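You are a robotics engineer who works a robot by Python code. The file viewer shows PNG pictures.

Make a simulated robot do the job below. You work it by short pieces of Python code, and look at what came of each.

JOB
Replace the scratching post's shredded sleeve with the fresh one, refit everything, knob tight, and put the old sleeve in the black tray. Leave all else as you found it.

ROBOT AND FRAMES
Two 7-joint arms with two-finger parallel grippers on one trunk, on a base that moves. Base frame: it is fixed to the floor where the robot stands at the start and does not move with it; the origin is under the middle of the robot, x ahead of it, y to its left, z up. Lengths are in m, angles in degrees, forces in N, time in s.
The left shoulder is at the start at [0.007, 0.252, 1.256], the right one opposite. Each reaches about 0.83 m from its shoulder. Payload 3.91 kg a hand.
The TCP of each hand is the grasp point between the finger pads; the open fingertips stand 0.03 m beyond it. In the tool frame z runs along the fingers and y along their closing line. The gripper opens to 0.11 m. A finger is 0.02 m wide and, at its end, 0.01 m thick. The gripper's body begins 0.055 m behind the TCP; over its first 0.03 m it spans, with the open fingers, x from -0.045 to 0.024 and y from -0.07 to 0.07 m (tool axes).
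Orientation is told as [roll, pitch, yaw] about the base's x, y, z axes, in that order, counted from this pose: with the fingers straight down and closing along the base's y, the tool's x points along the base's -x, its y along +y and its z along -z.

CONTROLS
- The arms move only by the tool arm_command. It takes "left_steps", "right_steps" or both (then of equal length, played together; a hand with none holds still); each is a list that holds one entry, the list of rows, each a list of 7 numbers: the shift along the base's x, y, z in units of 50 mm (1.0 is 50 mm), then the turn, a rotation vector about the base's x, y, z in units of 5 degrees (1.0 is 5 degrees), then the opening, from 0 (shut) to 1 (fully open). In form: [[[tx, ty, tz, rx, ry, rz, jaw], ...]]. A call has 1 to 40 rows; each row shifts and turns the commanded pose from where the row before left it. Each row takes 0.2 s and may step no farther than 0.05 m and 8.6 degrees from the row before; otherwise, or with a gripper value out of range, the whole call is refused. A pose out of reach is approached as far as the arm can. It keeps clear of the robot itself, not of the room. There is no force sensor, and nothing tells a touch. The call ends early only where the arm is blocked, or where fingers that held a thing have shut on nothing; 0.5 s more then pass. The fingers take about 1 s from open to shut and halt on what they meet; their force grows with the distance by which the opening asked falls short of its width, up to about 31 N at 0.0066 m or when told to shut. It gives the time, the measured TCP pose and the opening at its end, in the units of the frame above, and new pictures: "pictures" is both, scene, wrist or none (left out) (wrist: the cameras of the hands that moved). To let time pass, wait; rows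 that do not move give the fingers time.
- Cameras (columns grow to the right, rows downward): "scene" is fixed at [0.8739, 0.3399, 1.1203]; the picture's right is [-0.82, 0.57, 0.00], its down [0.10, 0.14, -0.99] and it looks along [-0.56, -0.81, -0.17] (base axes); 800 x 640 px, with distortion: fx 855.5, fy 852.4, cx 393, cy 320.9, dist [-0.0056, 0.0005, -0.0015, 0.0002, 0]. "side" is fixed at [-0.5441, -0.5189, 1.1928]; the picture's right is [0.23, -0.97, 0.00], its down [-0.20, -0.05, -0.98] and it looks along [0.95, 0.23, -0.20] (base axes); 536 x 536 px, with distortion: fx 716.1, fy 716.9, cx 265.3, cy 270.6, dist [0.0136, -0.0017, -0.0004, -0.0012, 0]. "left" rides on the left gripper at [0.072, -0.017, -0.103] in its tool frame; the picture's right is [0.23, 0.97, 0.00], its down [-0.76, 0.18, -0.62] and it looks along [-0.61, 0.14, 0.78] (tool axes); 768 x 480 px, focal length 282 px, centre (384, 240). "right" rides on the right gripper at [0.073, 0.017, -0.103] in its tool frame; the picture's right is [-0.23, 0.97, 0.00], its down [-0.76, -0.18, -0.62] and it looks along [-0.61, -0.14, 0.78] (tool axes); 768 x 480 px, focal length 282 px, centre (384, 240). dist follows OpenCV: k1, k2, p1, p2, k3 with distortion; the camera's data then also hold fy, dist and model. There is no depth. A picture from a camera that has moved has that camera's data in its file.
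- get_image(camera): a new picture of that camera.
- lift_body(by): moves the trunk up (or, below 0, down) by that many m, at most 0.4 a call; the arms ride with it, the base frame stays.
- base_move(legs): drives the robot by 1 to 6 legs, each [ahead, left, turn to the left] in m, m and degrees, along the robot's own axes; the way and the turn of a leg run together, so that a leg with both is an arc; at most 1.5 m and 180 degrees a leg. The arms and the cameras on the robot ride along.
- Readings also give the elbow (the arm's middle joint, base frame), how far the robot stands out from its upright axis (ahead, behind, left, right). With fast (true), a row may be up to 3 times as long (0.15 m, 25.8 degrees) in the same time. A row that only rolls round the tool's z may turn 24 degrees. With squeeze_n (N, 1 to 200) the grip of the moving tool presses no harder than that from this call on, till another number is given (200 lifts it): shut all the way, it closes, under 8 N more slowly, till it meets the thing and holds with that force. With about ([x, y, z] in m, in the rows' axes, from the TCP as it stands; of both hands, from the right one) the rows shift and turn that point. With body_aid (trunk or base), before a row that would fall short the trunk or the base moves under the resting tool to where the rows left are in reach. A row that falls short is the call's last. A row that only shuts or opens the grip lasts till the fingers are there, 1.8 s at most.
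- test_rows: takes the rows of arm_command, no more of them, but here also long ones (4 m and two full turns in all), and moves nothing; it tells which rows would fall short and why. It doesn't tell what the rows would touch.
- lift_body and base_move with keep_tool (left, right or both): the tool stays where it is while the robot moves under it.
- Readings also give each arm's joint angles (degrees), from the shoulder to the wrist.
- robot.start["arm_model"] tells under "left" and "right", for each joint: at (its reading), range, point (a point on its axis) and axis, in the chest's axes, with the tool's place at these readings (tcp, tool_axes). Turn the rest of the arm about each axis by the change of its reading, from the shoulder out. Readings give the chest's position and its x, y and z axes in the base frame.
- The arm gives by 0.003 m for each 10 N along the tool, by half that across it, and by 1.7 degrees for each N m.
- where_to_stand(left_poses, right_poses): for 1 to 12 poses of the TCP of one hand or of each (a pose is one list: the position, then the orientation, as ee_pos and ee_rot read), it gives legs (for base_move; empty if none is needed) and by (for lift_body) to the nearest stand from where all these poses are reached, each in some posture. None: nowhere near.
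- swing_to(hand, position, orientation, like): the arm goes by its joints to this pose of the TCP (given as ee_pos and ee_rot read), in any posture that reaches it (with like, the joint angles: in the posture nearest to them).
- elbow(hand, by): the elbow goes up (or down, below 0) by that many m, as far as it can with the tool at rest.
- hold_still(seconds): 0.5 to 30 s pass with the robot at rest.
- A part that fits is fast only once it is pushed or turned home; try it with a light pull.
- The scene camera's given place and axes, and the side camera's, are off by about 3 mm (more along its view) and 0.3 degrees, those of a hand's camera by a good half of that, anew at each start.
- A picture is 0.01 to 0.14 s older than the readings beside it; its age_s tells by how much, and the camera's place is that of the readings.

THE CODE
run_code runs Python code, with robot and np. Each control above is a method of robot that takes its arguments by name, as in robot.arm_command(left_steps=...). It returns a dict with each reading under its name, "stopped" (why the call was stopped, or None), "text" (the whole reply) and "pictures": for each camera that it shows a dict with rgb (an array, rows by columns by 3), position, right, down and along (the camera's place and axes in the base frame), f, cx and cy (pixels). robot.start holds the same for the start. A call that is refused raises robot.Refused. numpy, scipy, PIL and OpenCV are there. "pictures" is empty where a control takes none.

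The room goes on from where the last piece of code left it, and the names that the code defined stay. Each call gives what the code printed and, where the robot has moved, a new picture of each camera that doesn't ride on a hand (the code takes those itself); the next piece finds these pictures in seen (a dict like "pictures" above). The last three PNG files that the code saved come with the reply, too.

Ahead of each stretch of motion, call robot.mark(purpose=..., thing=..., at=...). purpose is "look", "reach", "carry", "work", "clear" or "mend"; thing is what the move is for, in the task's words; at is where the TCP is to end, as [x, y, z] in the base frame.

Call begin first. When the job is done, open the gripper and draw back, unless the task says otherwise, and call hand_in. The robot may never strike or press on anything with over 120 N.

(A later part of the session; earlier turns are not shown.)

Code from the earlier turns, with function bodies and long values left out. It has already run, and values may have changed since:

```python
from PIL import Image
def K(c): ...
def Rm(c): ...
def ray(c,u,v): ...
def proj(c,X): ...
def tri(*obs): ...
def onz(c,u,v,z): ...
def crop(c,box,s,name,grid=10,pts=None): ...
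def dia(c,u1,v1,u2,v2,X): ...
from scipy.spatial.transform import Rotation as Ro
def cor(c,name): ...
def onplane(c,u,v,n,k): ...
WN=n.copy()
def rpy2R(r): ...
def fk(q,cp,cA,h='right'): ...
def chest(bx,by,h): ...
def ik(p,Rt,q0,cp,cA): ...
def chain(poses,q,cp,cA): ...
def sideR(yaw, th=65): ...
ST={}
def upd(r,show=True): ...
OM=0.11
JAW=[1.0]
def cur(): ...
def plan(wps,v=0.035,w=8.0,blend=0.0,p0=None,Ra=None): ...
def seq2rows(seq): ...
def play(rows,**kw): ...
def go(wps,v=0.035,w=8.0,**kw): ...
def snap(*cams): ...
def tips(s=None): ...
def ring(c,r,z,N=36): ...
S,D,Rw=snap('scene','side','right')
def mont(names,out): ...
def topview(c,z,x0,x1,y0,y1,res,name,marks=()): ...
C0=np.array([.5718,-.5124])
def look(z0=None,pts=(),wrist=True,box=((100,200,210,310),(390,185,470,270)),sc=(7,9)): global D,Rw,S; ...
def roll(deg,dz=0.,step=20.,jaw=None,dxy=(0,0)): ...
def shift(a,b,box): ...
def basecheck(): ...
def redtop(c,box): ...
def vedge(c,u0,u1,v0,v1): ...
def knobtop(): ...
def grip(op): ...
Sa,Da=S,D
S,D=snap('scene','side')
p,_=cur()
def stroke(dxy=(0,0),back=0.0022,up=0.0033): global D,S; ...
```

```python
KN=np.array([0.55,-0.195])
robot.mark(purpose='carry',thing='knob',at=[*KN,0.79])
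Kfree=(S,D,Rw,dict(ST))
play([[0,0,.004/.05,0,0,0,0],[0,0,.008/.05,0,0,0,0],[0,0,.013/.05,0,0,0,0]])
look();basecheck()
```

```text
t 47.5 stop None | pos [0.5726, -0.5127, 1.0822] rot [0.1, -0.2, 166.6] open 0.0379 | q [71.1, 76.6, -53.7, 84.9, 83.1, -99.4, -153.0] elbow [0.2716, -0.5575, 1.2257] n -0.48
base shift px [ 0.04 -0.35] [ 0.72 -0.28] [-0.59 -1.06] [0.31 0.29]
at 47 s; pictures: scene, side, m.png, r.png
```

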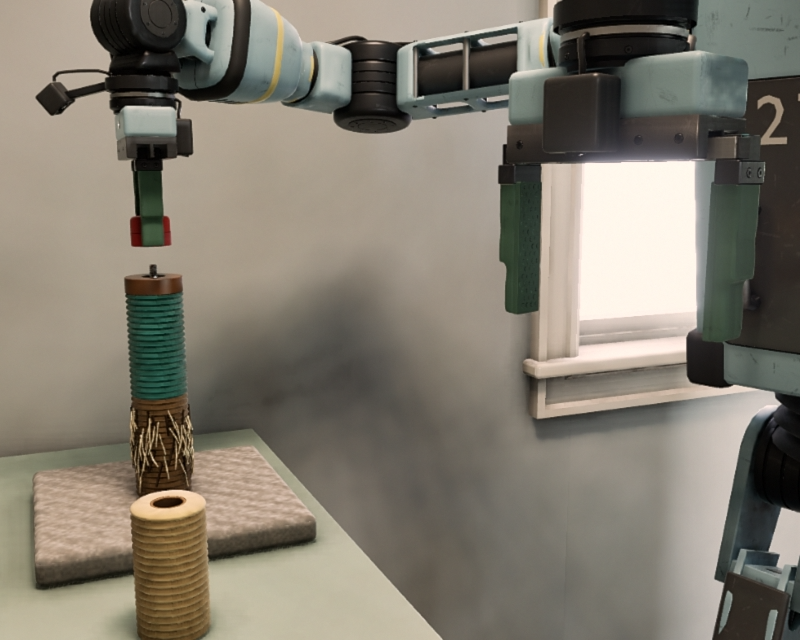

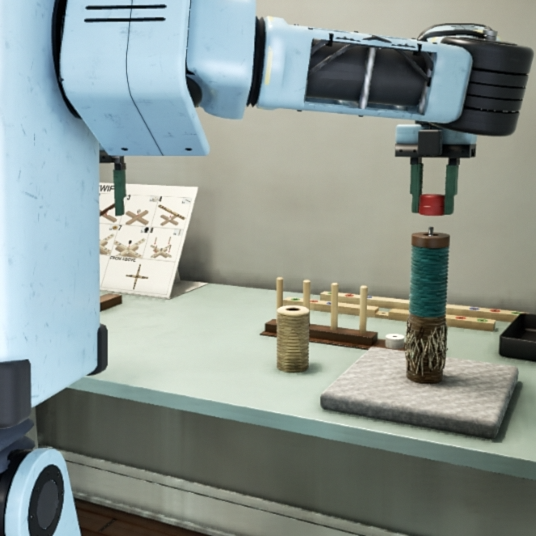

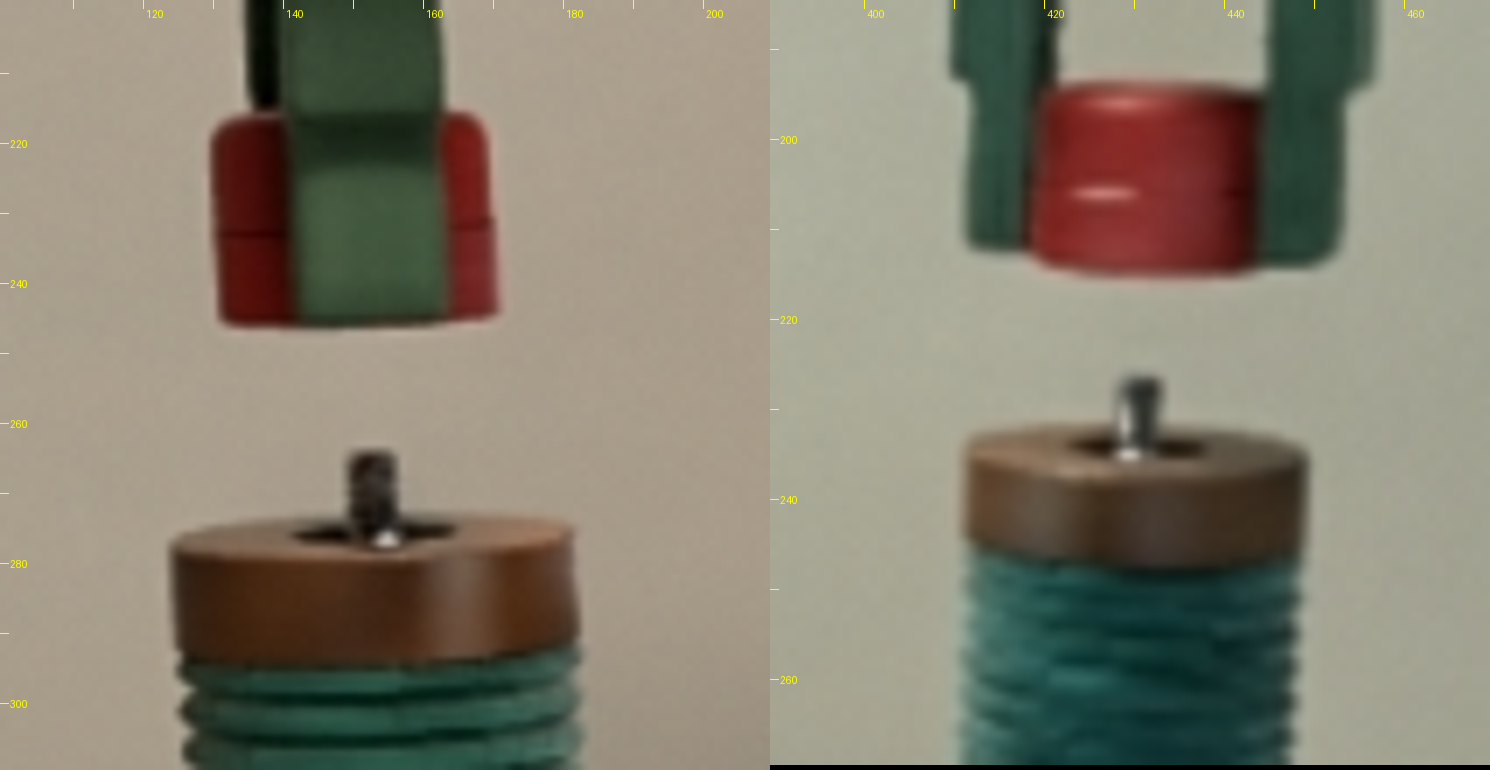

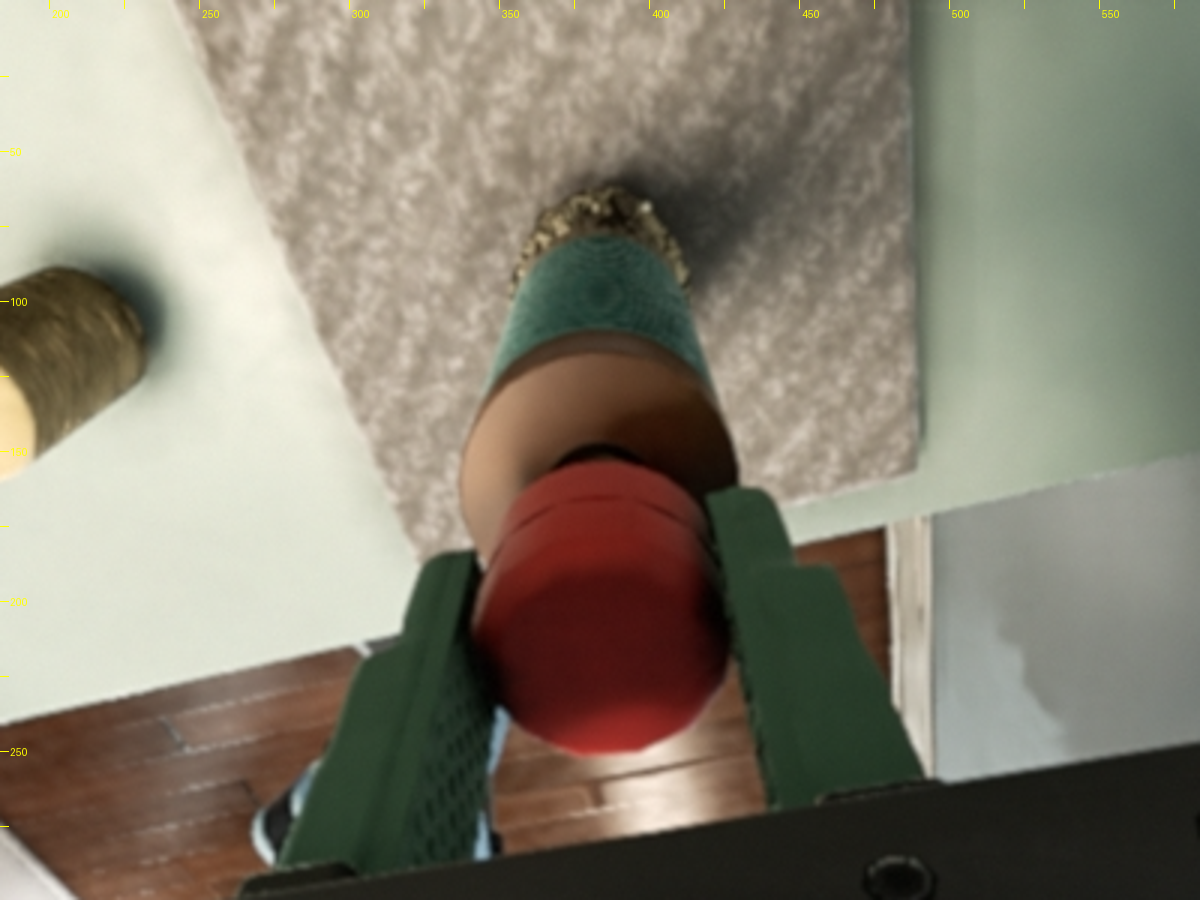

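```python
from scipy.special import comb
STUD=tri((S,152.6,264.3),(D,430.7,226.7));print('stud top',STUD);Kup=(S,D,Rw,dict(ST))
def curve(ctrl,turn=None,op=None,v=0.04,start=None,rspan=(0,1),ospan=(0,1),e0=.35,e1=.3):
    p0,Ra,j0=start if start else (*cur(),JAW[0])
    Pn=np.array([p0]+[np.array(c,float) for c in ctrl]);m=len(Pn)-1;s=np.linspace(0,1,400)[:,None]
    B=sum(comb(m,i)*s**i*(1-s)**(m-i)*Pn[i] for i in range(m+1))
    Ls=np.r_[0,np.cumsum(np.linalg.norm(np.diff(B,axis=0),axis=1))]
    if turn is None: rv=np.zeros(3)
    elif isinstance(turn,tuple): rv=np.radians([0,0,turn[1]])
    else: rv=Ro.from_matrix(rpy2R(turn)@Ra.T).as_rotvec()
    j1=j0 if op is None else op/OM
    for N in range(1,80):
        w=np.array([min(1,e0+.33*k,e1+.3*(N-1-k)) for k in range(N)]);u=np.r_[0,np.cumsum(w)/w.sum()]
        ur=np.clip((u-rspan[0])/(rspan[1]-rspan[0]),0,1)
        if np.diff(u).max()*Ls[-1]<=v and np.diff(ur).max()*np.degrees(np.linalg.norm(rv))<=8.4: break
    uo=np.clip((u-ospan[0])/(ospan[1]-ospan[0]),0,1)
    return [(np.array([np.interp(a*Ls[-1],Ls,B[:,k]) for k in range(3)]),Ro.from_rotvec(rv*b).as_matrix()@Ra,j0+(j1-j0)*c) for a,b,c in zip(u,ur,uo)]
def run(seq,pre=(),post=(),**kw):
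    rows=list(pre)+seq2rows(seq)+list(post)
    t=robot.test_rows(right_steps=[rows[:40]])['text']
    if 'every row is in reach' not in t: print('NOT RUN:',t); return None
    return play(rows,**kw)
run(curve([[.56,-.36,1.09],[*KN,.98],[*KN,.803]],turn=[0,0,110]))
S,D,Rw=snap('scene','side','right');Image.fromarray(Rw['rgb']).save('r.png')
u,v=proj(D,[*KN,.77])[0].astype(int);crop(D,(u-50,v-50,u+70,v+40),8,'a.png',pts=proj(D,ring(KN,.0197,.757)+ring([.649,-.284],.0285,.757)))
```

```text
stud top (array([ 0.5708, -0.5132,  1.03  ]), [0.0002, 0.0002])
t 50.9 stop None | pos [0.5487, -0.1938, 0.8036] rot [0.0, 0.2, 110.3] open 0.0379 | q [50.7, 39.9, -66.7, 89.4, 55.0, -80.2, -57.5] elbow [0.3469, -0.4161, 1.0625] n -0.33
at 51 s; pictures: scene, side, r.png, a.png
```

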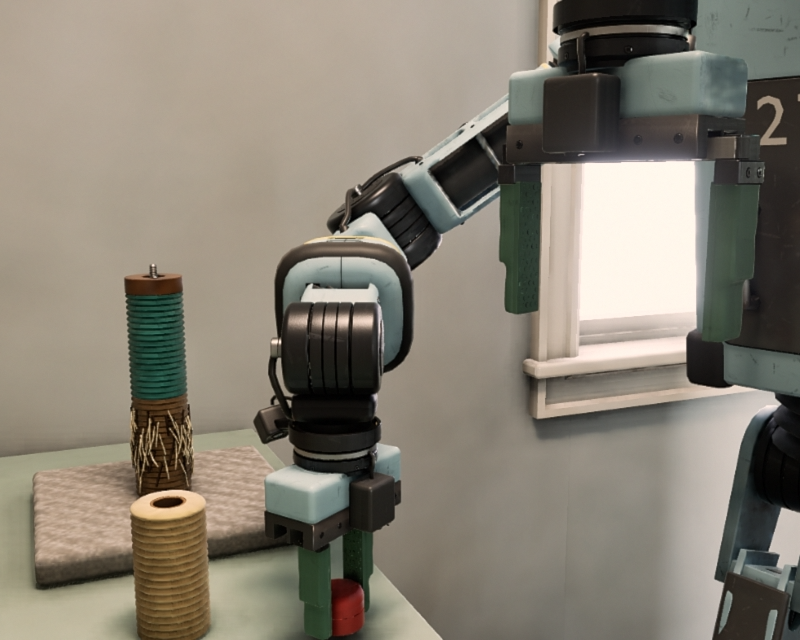

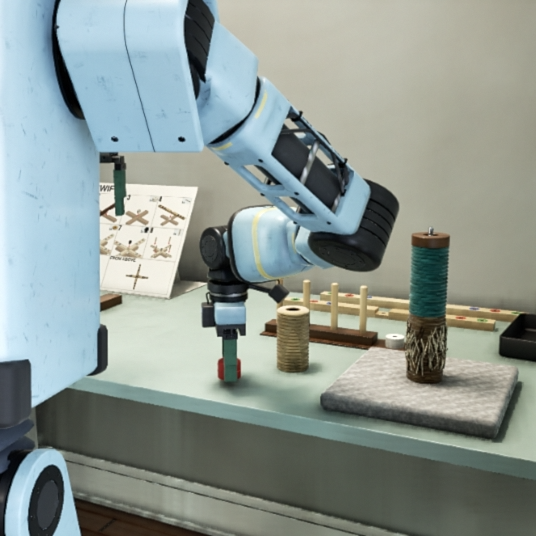

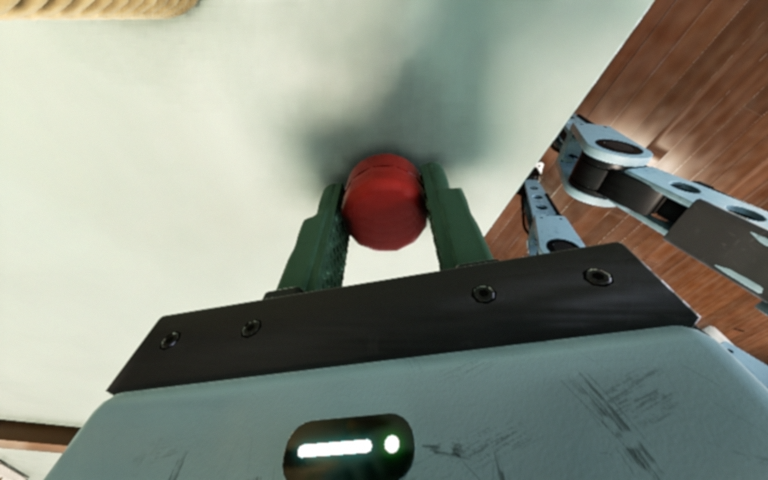

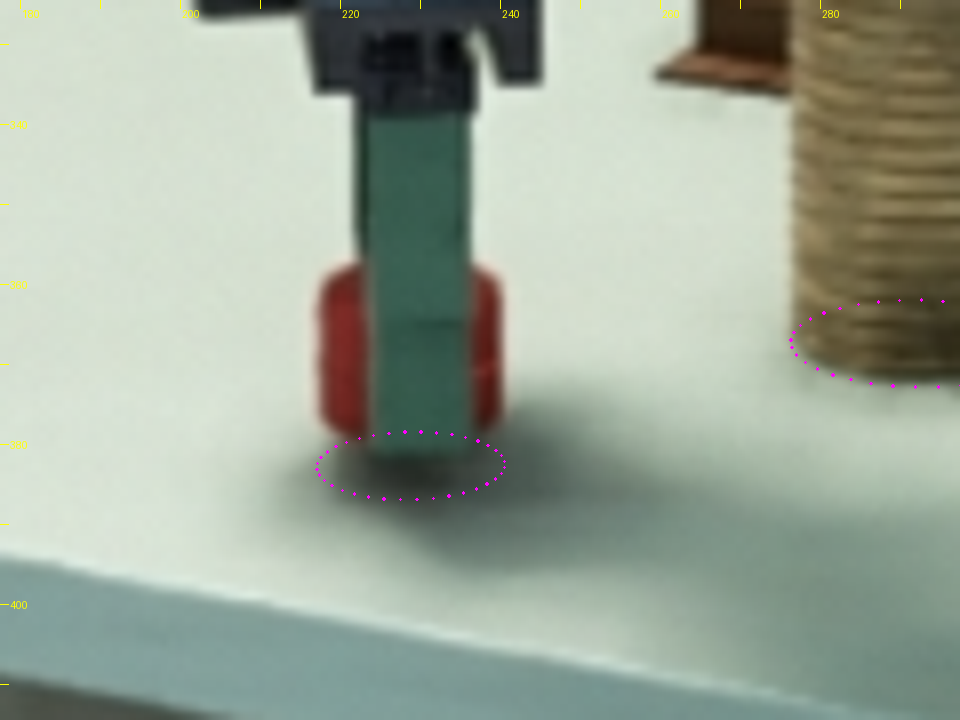

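```python
WT=np.array([WN[1],-WN[0],0])
for z in (.754,.758,.762): print(z,[round(float(WT@onz(c,u,v,z)),4) for c,u,v in [(Rw,653,2),(Rw,487,234),(S,442,639),(S,380,570),(D,200,397.5)]])
ZT=0.758
run(curve([[*KN,ZT+0.0315]],v=0.008))
Kpark=dict(ST);Kp_img,=snap('right')
C1=np.array([.5712,-.513])
robot.mark(purpose='clear',thing='knob',at=[*KN,0.85])
play(grip(0.06))
Kp_img2,=snap('right');print('knob moved at release',shift(Kp_img,Kp_img2,(360,145,410,255)))
robot.mark(purpose='reach',thing='cap',at=[*C1,1.034])
run(curve([[*KN,.99],[.56,-.36,1.10],[*C1,1.078]],op=0.078))
look(pts=ring(C1,.0285,1.018))
topview(Rw,1.018,C1[0]-.035,C1[0]+.035,C1[1]-.035,C1[1]+.035,0.0001,'t.png',ring(C1,.0285,1.018))
```

```text
0.754 [0.5004, 0.4966, 0.4998, 0.502, 0.5091]
0.758 [0.503, 0.4993, 0.5027, 0.5049, 0.5007]
0.762 [0.5057, 0.5021, 0.5058, 0.5078, 0.4924]
t 51.8 stop None | pos [0.5496, -0.1973, 0.7908] rot [0.0, 0.2, 110.3] open 0.0379 | q [50.1, 39.2, -66.9, 87.1, 54.6, -78.6, -58.7] elbow [0.3494, -0.418, 1.0614] n -0.33
t 52.3 stop None | pos [0.5492, -0.1962, 0.7896] rot [0.0, 0.1, 109.9] open 0.06 | q [50.0, 39.2, -66.9, 87.1, 54.4, -78.5, -58.2] elbow [0.3494, -0.418, 1.0614] n -0.33
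knob moved at release [-0.19  1.11]
t 55.7 stop None | pos [0.5722, -0.5108, 1.0765] rot [-0.2, 0.2, 110.1] open 0.0769 | q [65.4, 76.0, -47.4, 85.7, 81.3, -99.7, -96.2] elbow [0.2674, -0.554, 1.2171] n -0.48
at 56 s; pictures: scene, side, m.png, r.png, t.png
```

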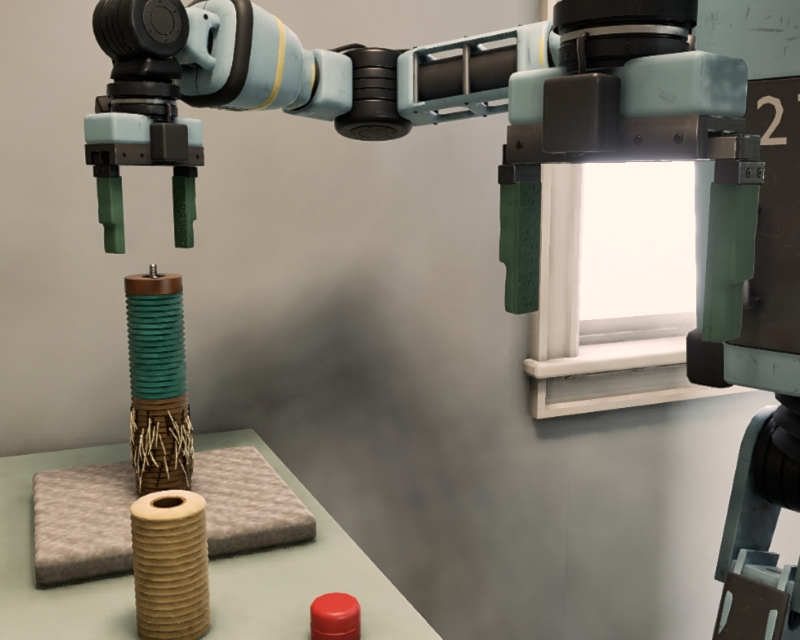

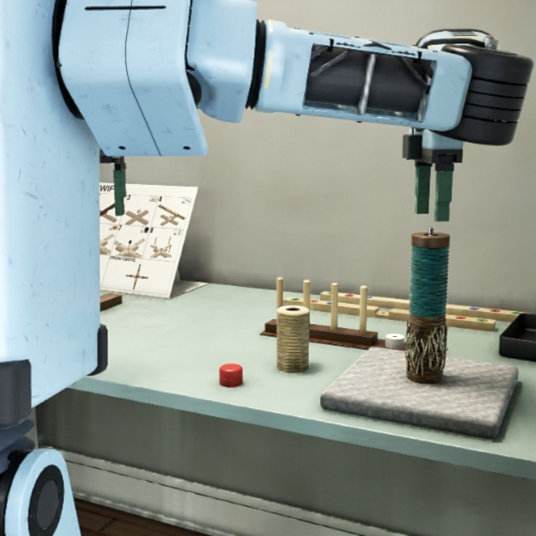

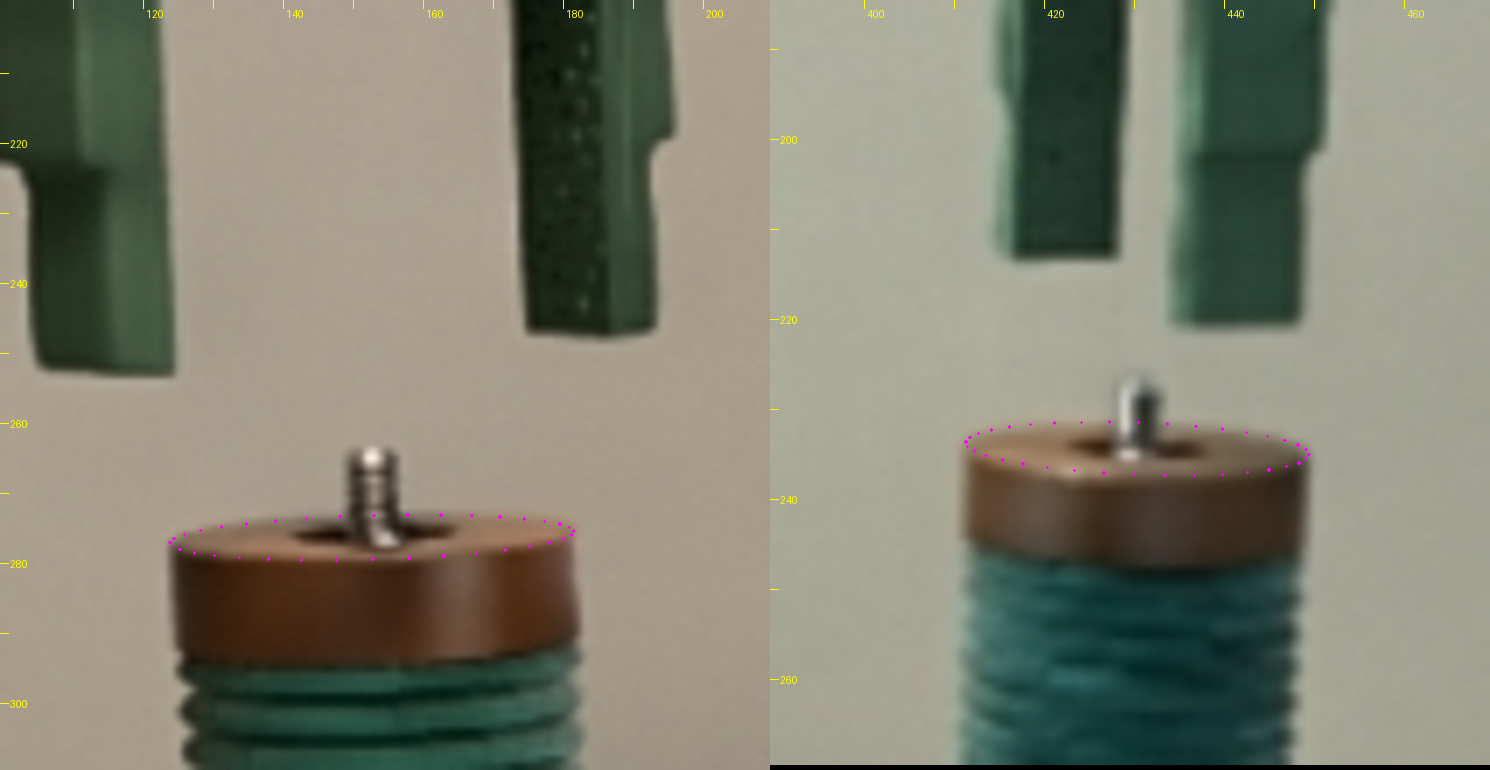

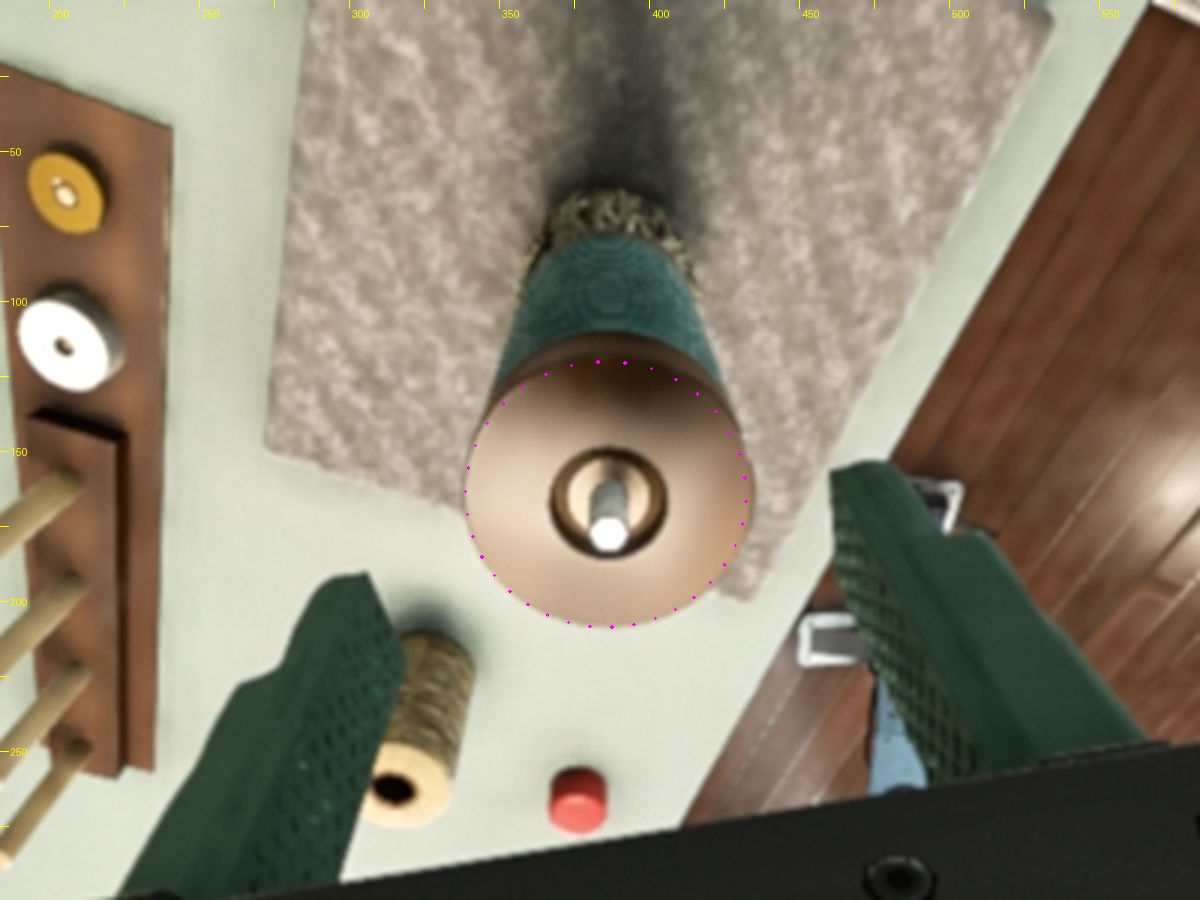

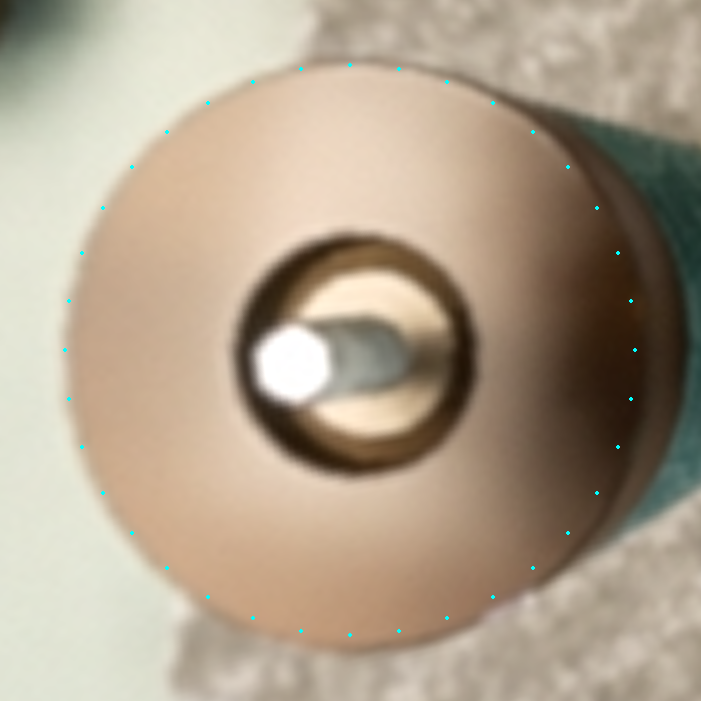

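```python
C1=np.array([.571,-.513])
run(curve([[*C1,1.06],[*C1,1.035]],op=0.072,v=0.02))
p,_=cur();print('off',(p-[*C1,1.035]).round(4))
d=np.array([*C1,1.035])-p
pre=[[*(0.7*d/.05),0,0,0,0.066/OM]] if np.abs(d).max()>0.0013 else []
play(pre+grip(0))
look();Cgrip=(S,D,Rw,dict(ST))
```

```text
t 56.7 stop None | pos [0.5718, -0.512, 1.0351] rot [-0.2, 0.2, 110.0] open 0.073 | q [60.5, 76.2, -48.8, 85.5, 81.0, -93.5, -96.4] elbow [0.2634, -0.5566, 1.2106] n -0.48
off [0.0008 0.001  0.0001]
t 57.8 stop None | pos [0.5717, -0.5118, 1.0354] rot [-0.2, 0.2, 110.1] open 0.0545 | q [60.5, 76.2, -48.7, 85.6, 81.0, -93.5, -96.3] elbow [0.2634, -0.5566, 1.2106] n -0.48
at 58 s; pictures: scene, side, m.png, r.png
```

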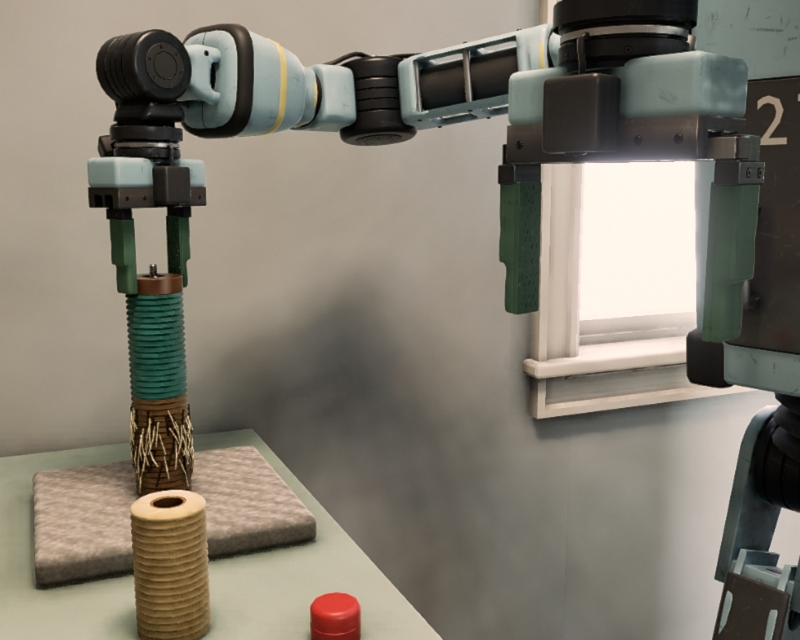

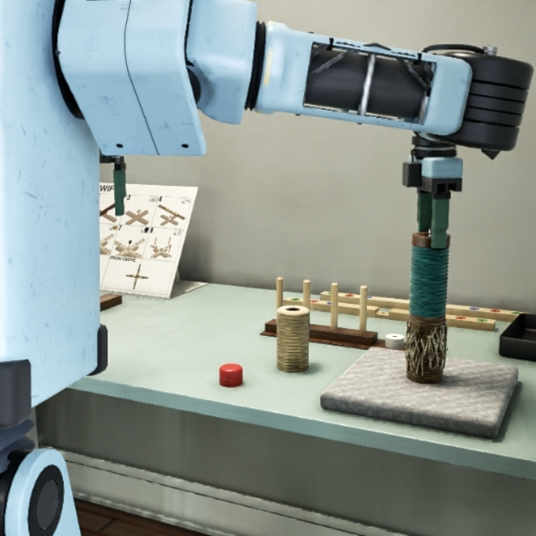

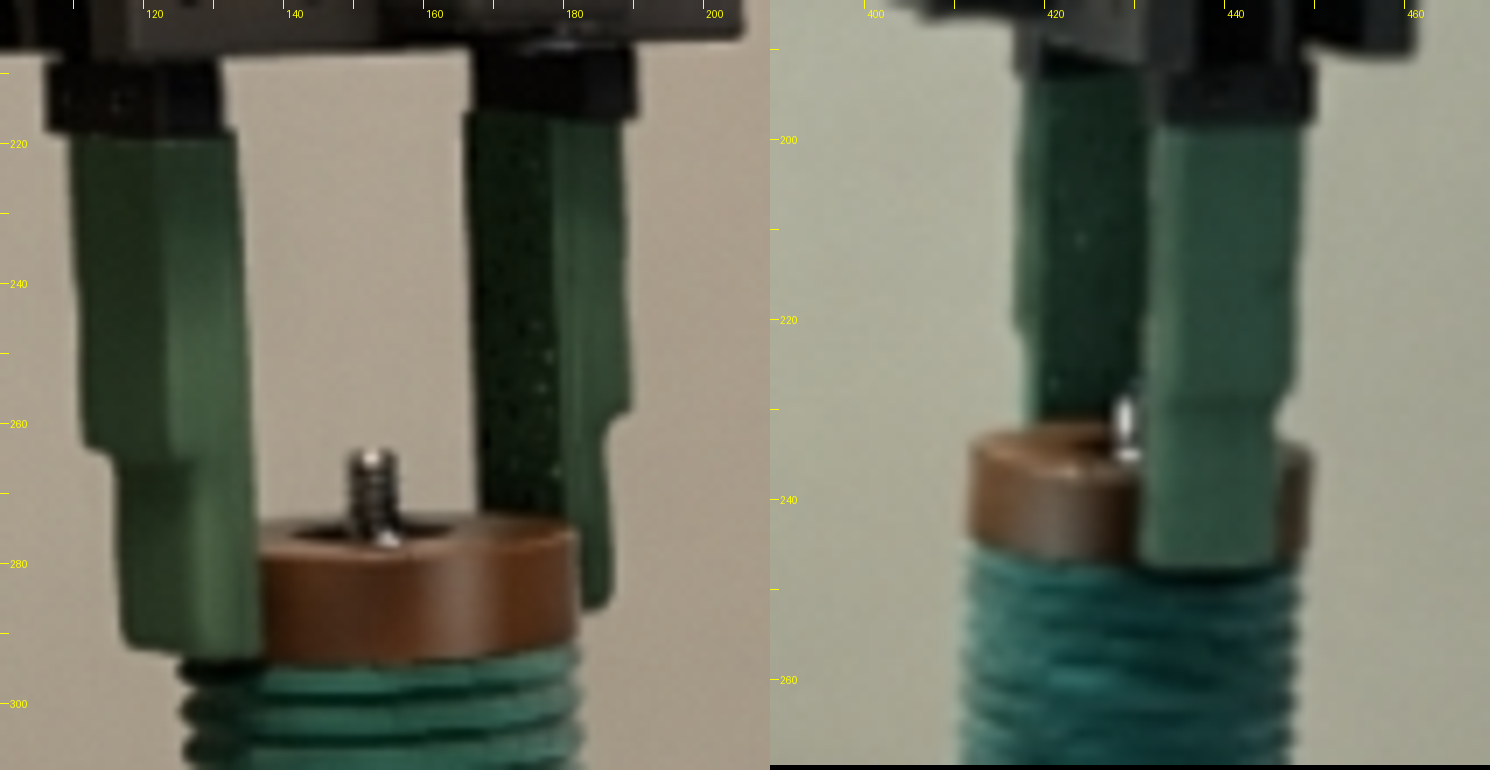

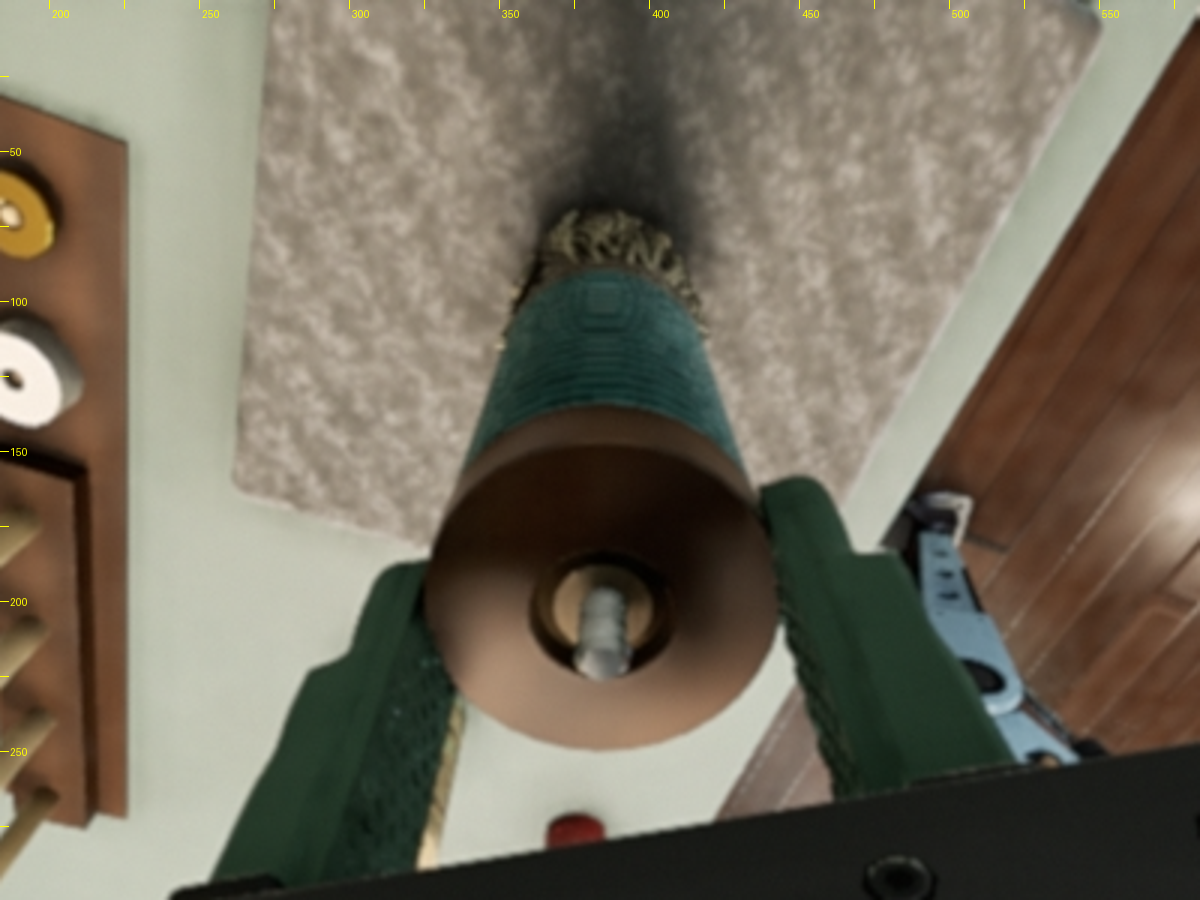

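```python
CP=np.array([.518,-.28])
robot.mark(purpose='carry',thing='cap',at=[*CP,0.791])
p,_=cur()
run(curve([p+[0,0,.045]],v=0.016,e1=.6))
look();Cup=(S,D,Rw,dict(ST))
sh=shift(Cgrip[0],S,(120,375,200,430));print('teal shift',sh)
if sh is not None and np.abs(sh).max()<1.5 and ST['right_opening']>0.05:
    a=curve([[.555,-.39,1.09],[*CP,1.0],[*CP,.803]])
    b=curve([[*CP,ZT+0.0325]],start=a[-1],v=0.008)
    run(a+b[1:]);Cpark=dict(ST);i1,=snap('right')
    robot.mark(purpose='clear',thing='cap',at=[*CP,0.85])
    play(grip(0.075));i2,=snap('right');print('cap moved at release',shift(i1,i2,(350,130,420,260)))
    robot.mark(purpose='reach',thing='teal sleeve',at=[*C1,0.99])
    run(curve([[*CP,1.02],[.555,-.39,1.10],[*C1,1.078]],op=0.078))
    look(pts=ring(C1,.0285,1.001));basecheck()
```

```text
t 59.2 stop None | pos [0.5715, -0.5151, 1.0816] rot [-0.2, 0.2, 110.0] open 0.0545 | q [68.3, 76.6, -50.1, 85.4, 82.1, -99.8, -96.6] elbow [0.2696, -0.557, 1.225] n -0.48
teal shift [-0.02 -0.07]
t 62.5 stop None | pos [0.5185, -0.2802, 0.7918] rot [-0.1, 0.2, 110.0] open 0.0545 | q [45.2, 52.6, -65.8, 95.6, 57.1, -73.5, -61.2] elbow [0.3084, -0.4797, 1.0835] n -0.40
t 63.0 stop None | pos [0.5172, -0.2794, 0.7908] rot [-0.1, 0.2, 110.0] open 0.0754 | q [45.2, 52.5, -65.9, 95.4, 57.1, -73.4, -61.3] elbow [0.3079, -0.4798, 1.0827] n -0.40
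cap moved at release [-0.06  1.77]
t 66.2 stop None | pos [0.5709, -0.5146, 1.0774] rot [-0.2, 0.1, 110.1] open 0.0784 | q [66.6, 76.7, -49.1, 85.6, 82.1, -99.1, -96.5] elbow [0.2665, -0.5575, 1.2207] n -0.48
base shift px [-0.02 -0.38] [ 0.7  -0.26] [-1.49 -0.65] [0.31 0.29]
at 66 s; pictures: scene, side, m.png, r.png
```

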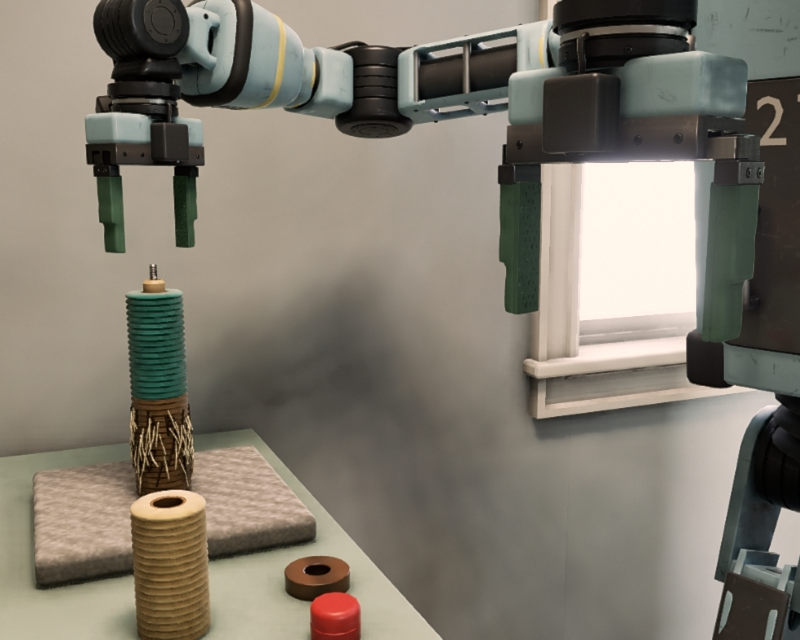

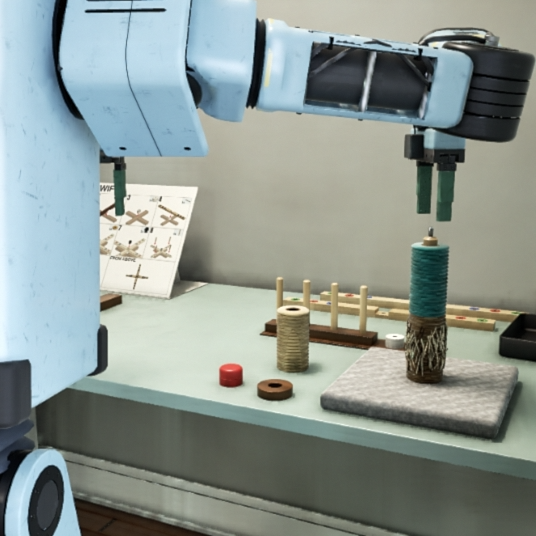

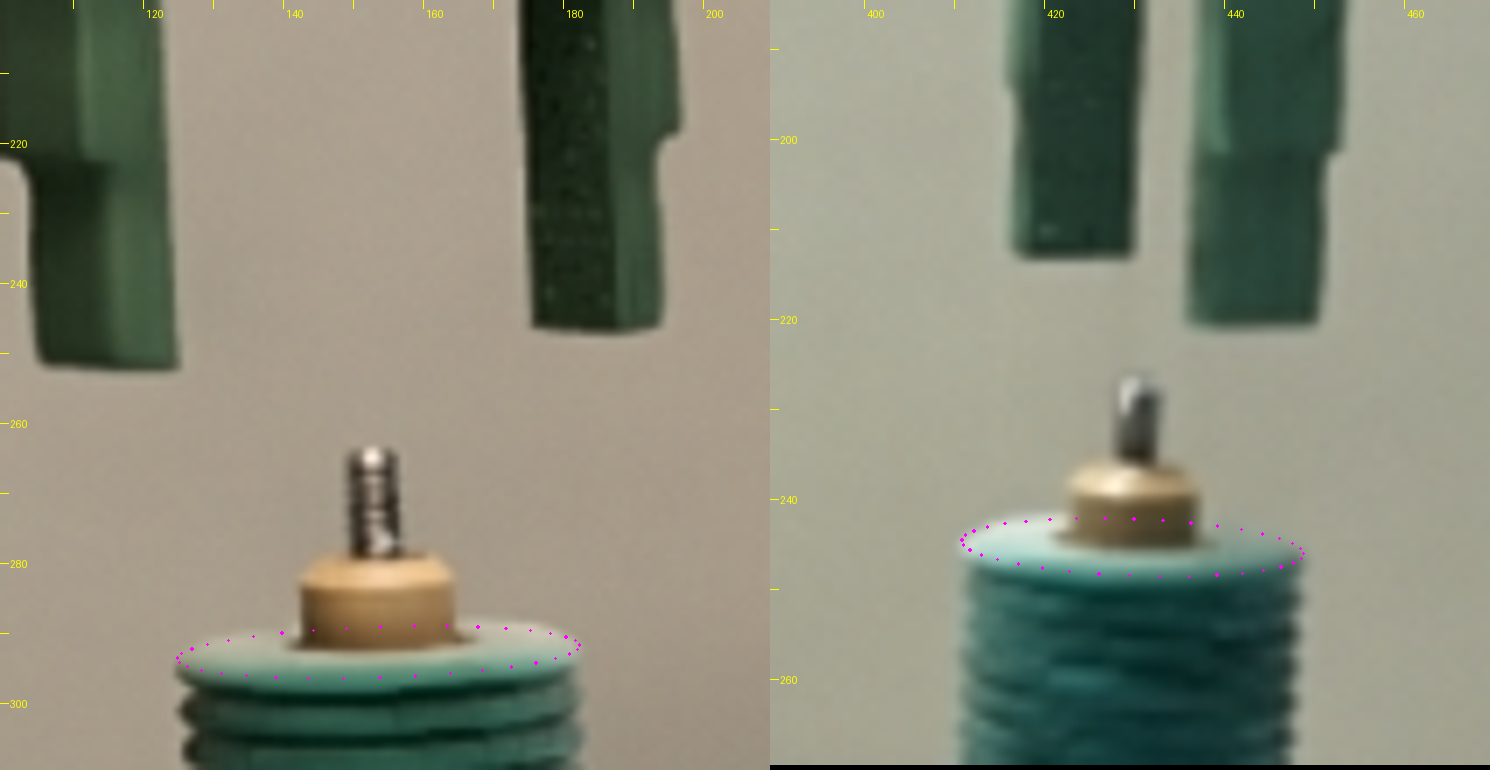

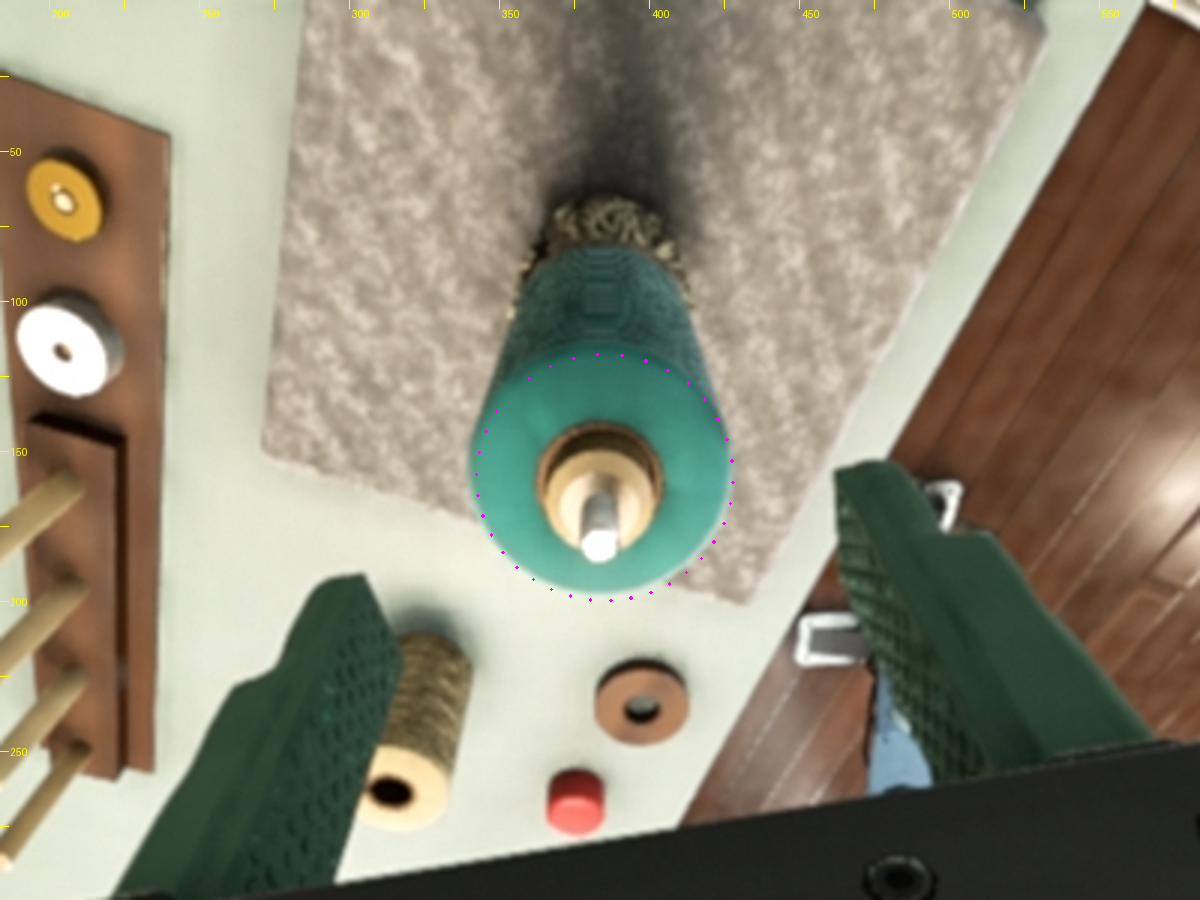

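```python
ROD=(S,D)
run(curve([[*C1,1.04],[*C1,0.988]],op=0.074,v=0.028))
p,_=cur();print('off',(p-[*C1,0.988]).round(4))
d=np.array([*C1,0.988])-p
pre=[[*(0.7*d/.05),0,0,0,0.066/OM]] if np.abs(d[:2]).max()>0.001 else []
play(pre+grip(0))
look(box=((100,230,210,410),(390,200,470,330)),sc=(5,7));Tgrip=(S,D,Rw,dict(ST));basecheck()
```

```text
t 67.8 stop None | pos [0.5722, -0.5113, 0.9875] rot [-0.2, 0.1, 110.1] open 0.0754 | q [57.5, 75.1, -52.0, 84.0, 80.4, -87.0, -96.6] elbow [0.2661, -0.554, 1.2003] n -0.48
off [ 0.0012  0.0017 -0.0005]
t 69.0 stop None | pos [0.5718, -0.5129, 0.9898] rot [-0.1, 0.1, 110.1] open 0.0576 | q [57.3, 75.4, -52.0, 84.0, 80.5, -86.9, -96.8] elbow [0.269, -0.5531, 1.1989] n -0.48
base shift px [-0.15 -0.37] [ 0.69 -0.26] [-2.61  0.49] [0.44 0.3 ]
at 69 s; pictures: scene, side, m.png, r.png
```

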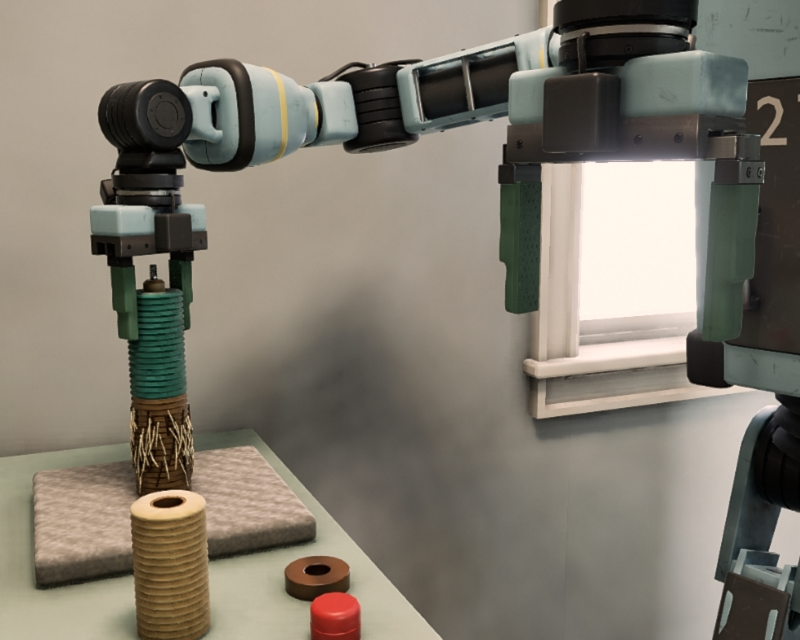

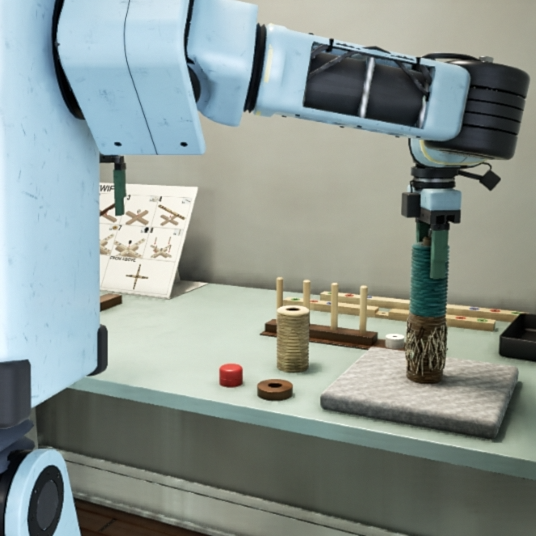

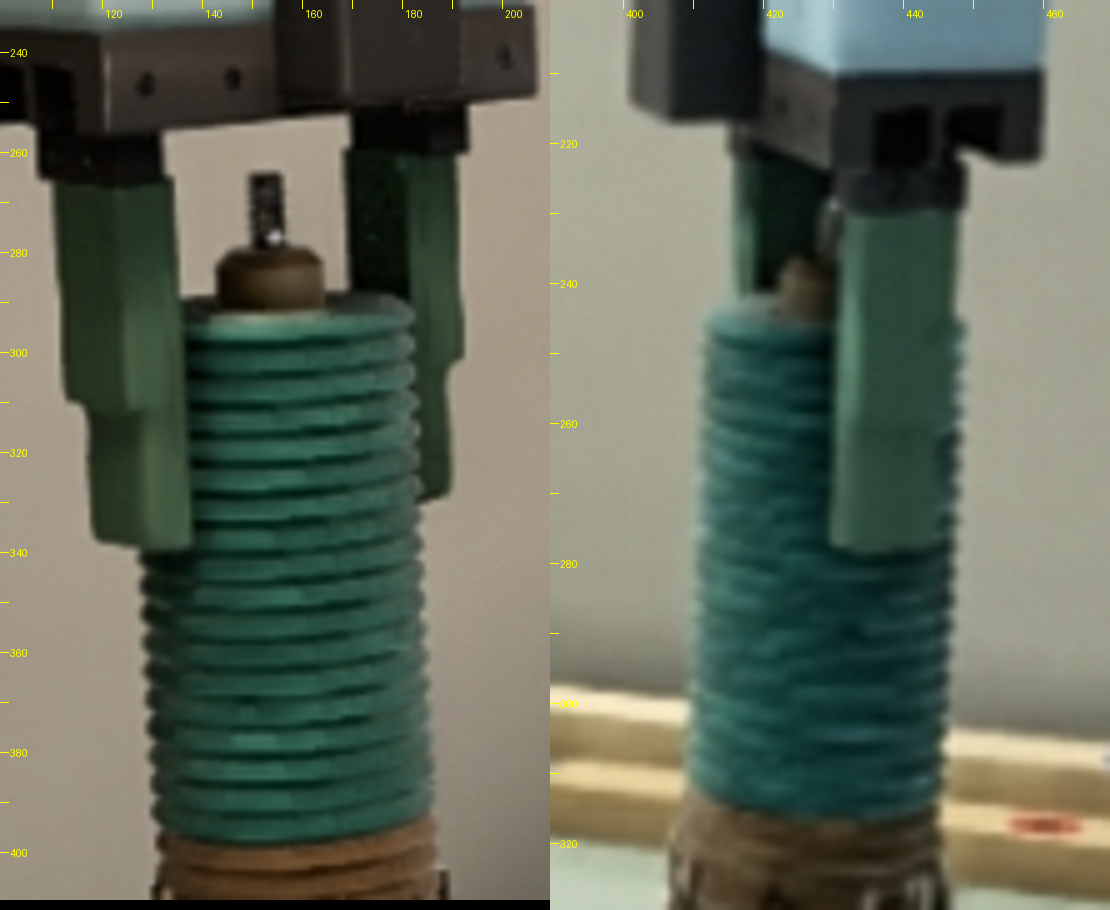

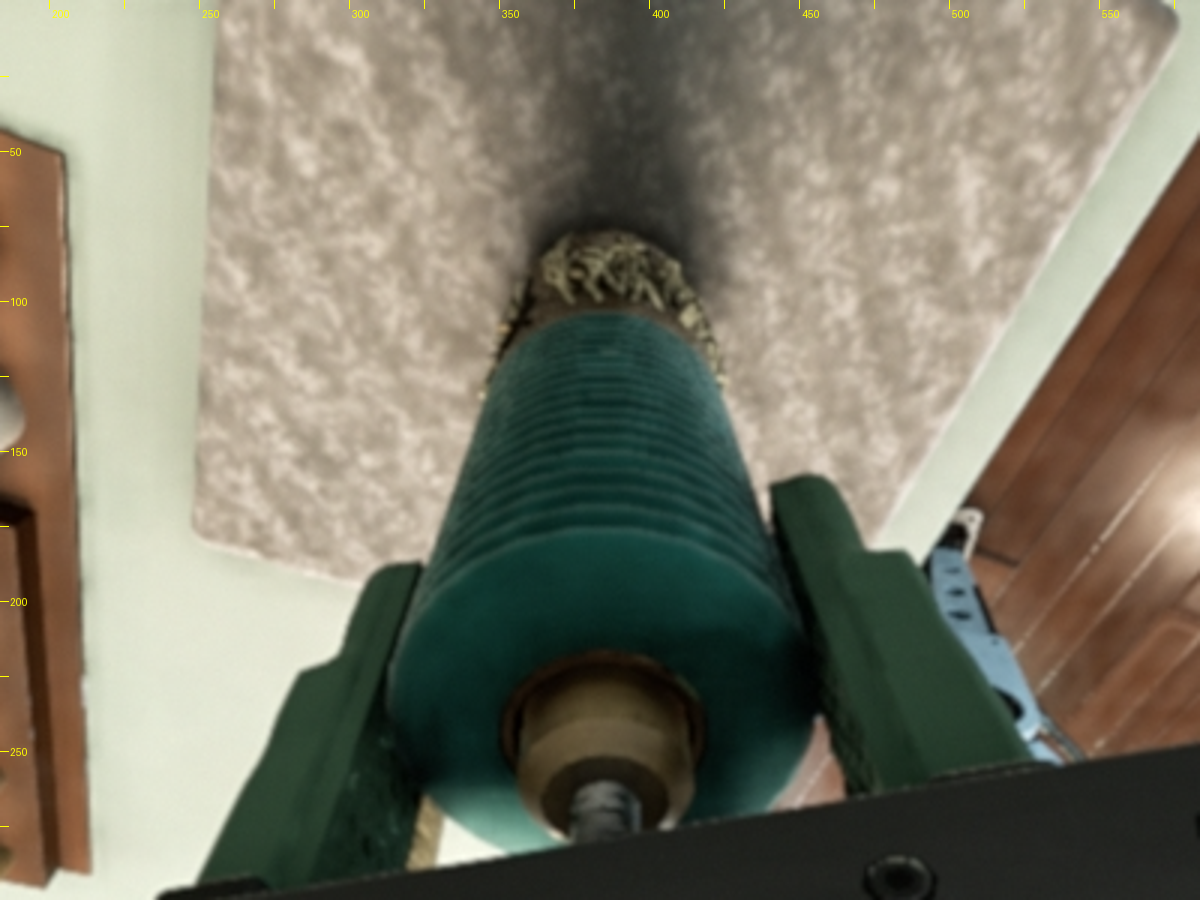

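```python
TP=np.array([.635,-.15])
robot.mark(purpose='carry',thing='teal sleeve',at=[*TP,0.854])
p,_=cur()
run(curve([p+[0,0,.155]],v=0.014))
look(box=((100,130,210,410),(390,130,470,330)),sc=(4,5),wrist=False);Tup=(S,D,Rw,dict(ST));basecheck()
```

```text
t 72.1 stop None | pos [0.5701, -0.514, 1.1442] rot [-0.1, 0.1, 110.1] open 0.0576 | q [75.3, 74.5, -46.8, 83.9, 81.1, -110.1, -96.9] elbow [0.281, -0.5507, 1.2344] n -0.47
base shift px [-0.03 -0.4 ] [ 0.67 -0.27] [-0.11 -0.02] [0.28 0.29]
at 72 s; pictures: scene, side, m.png
```

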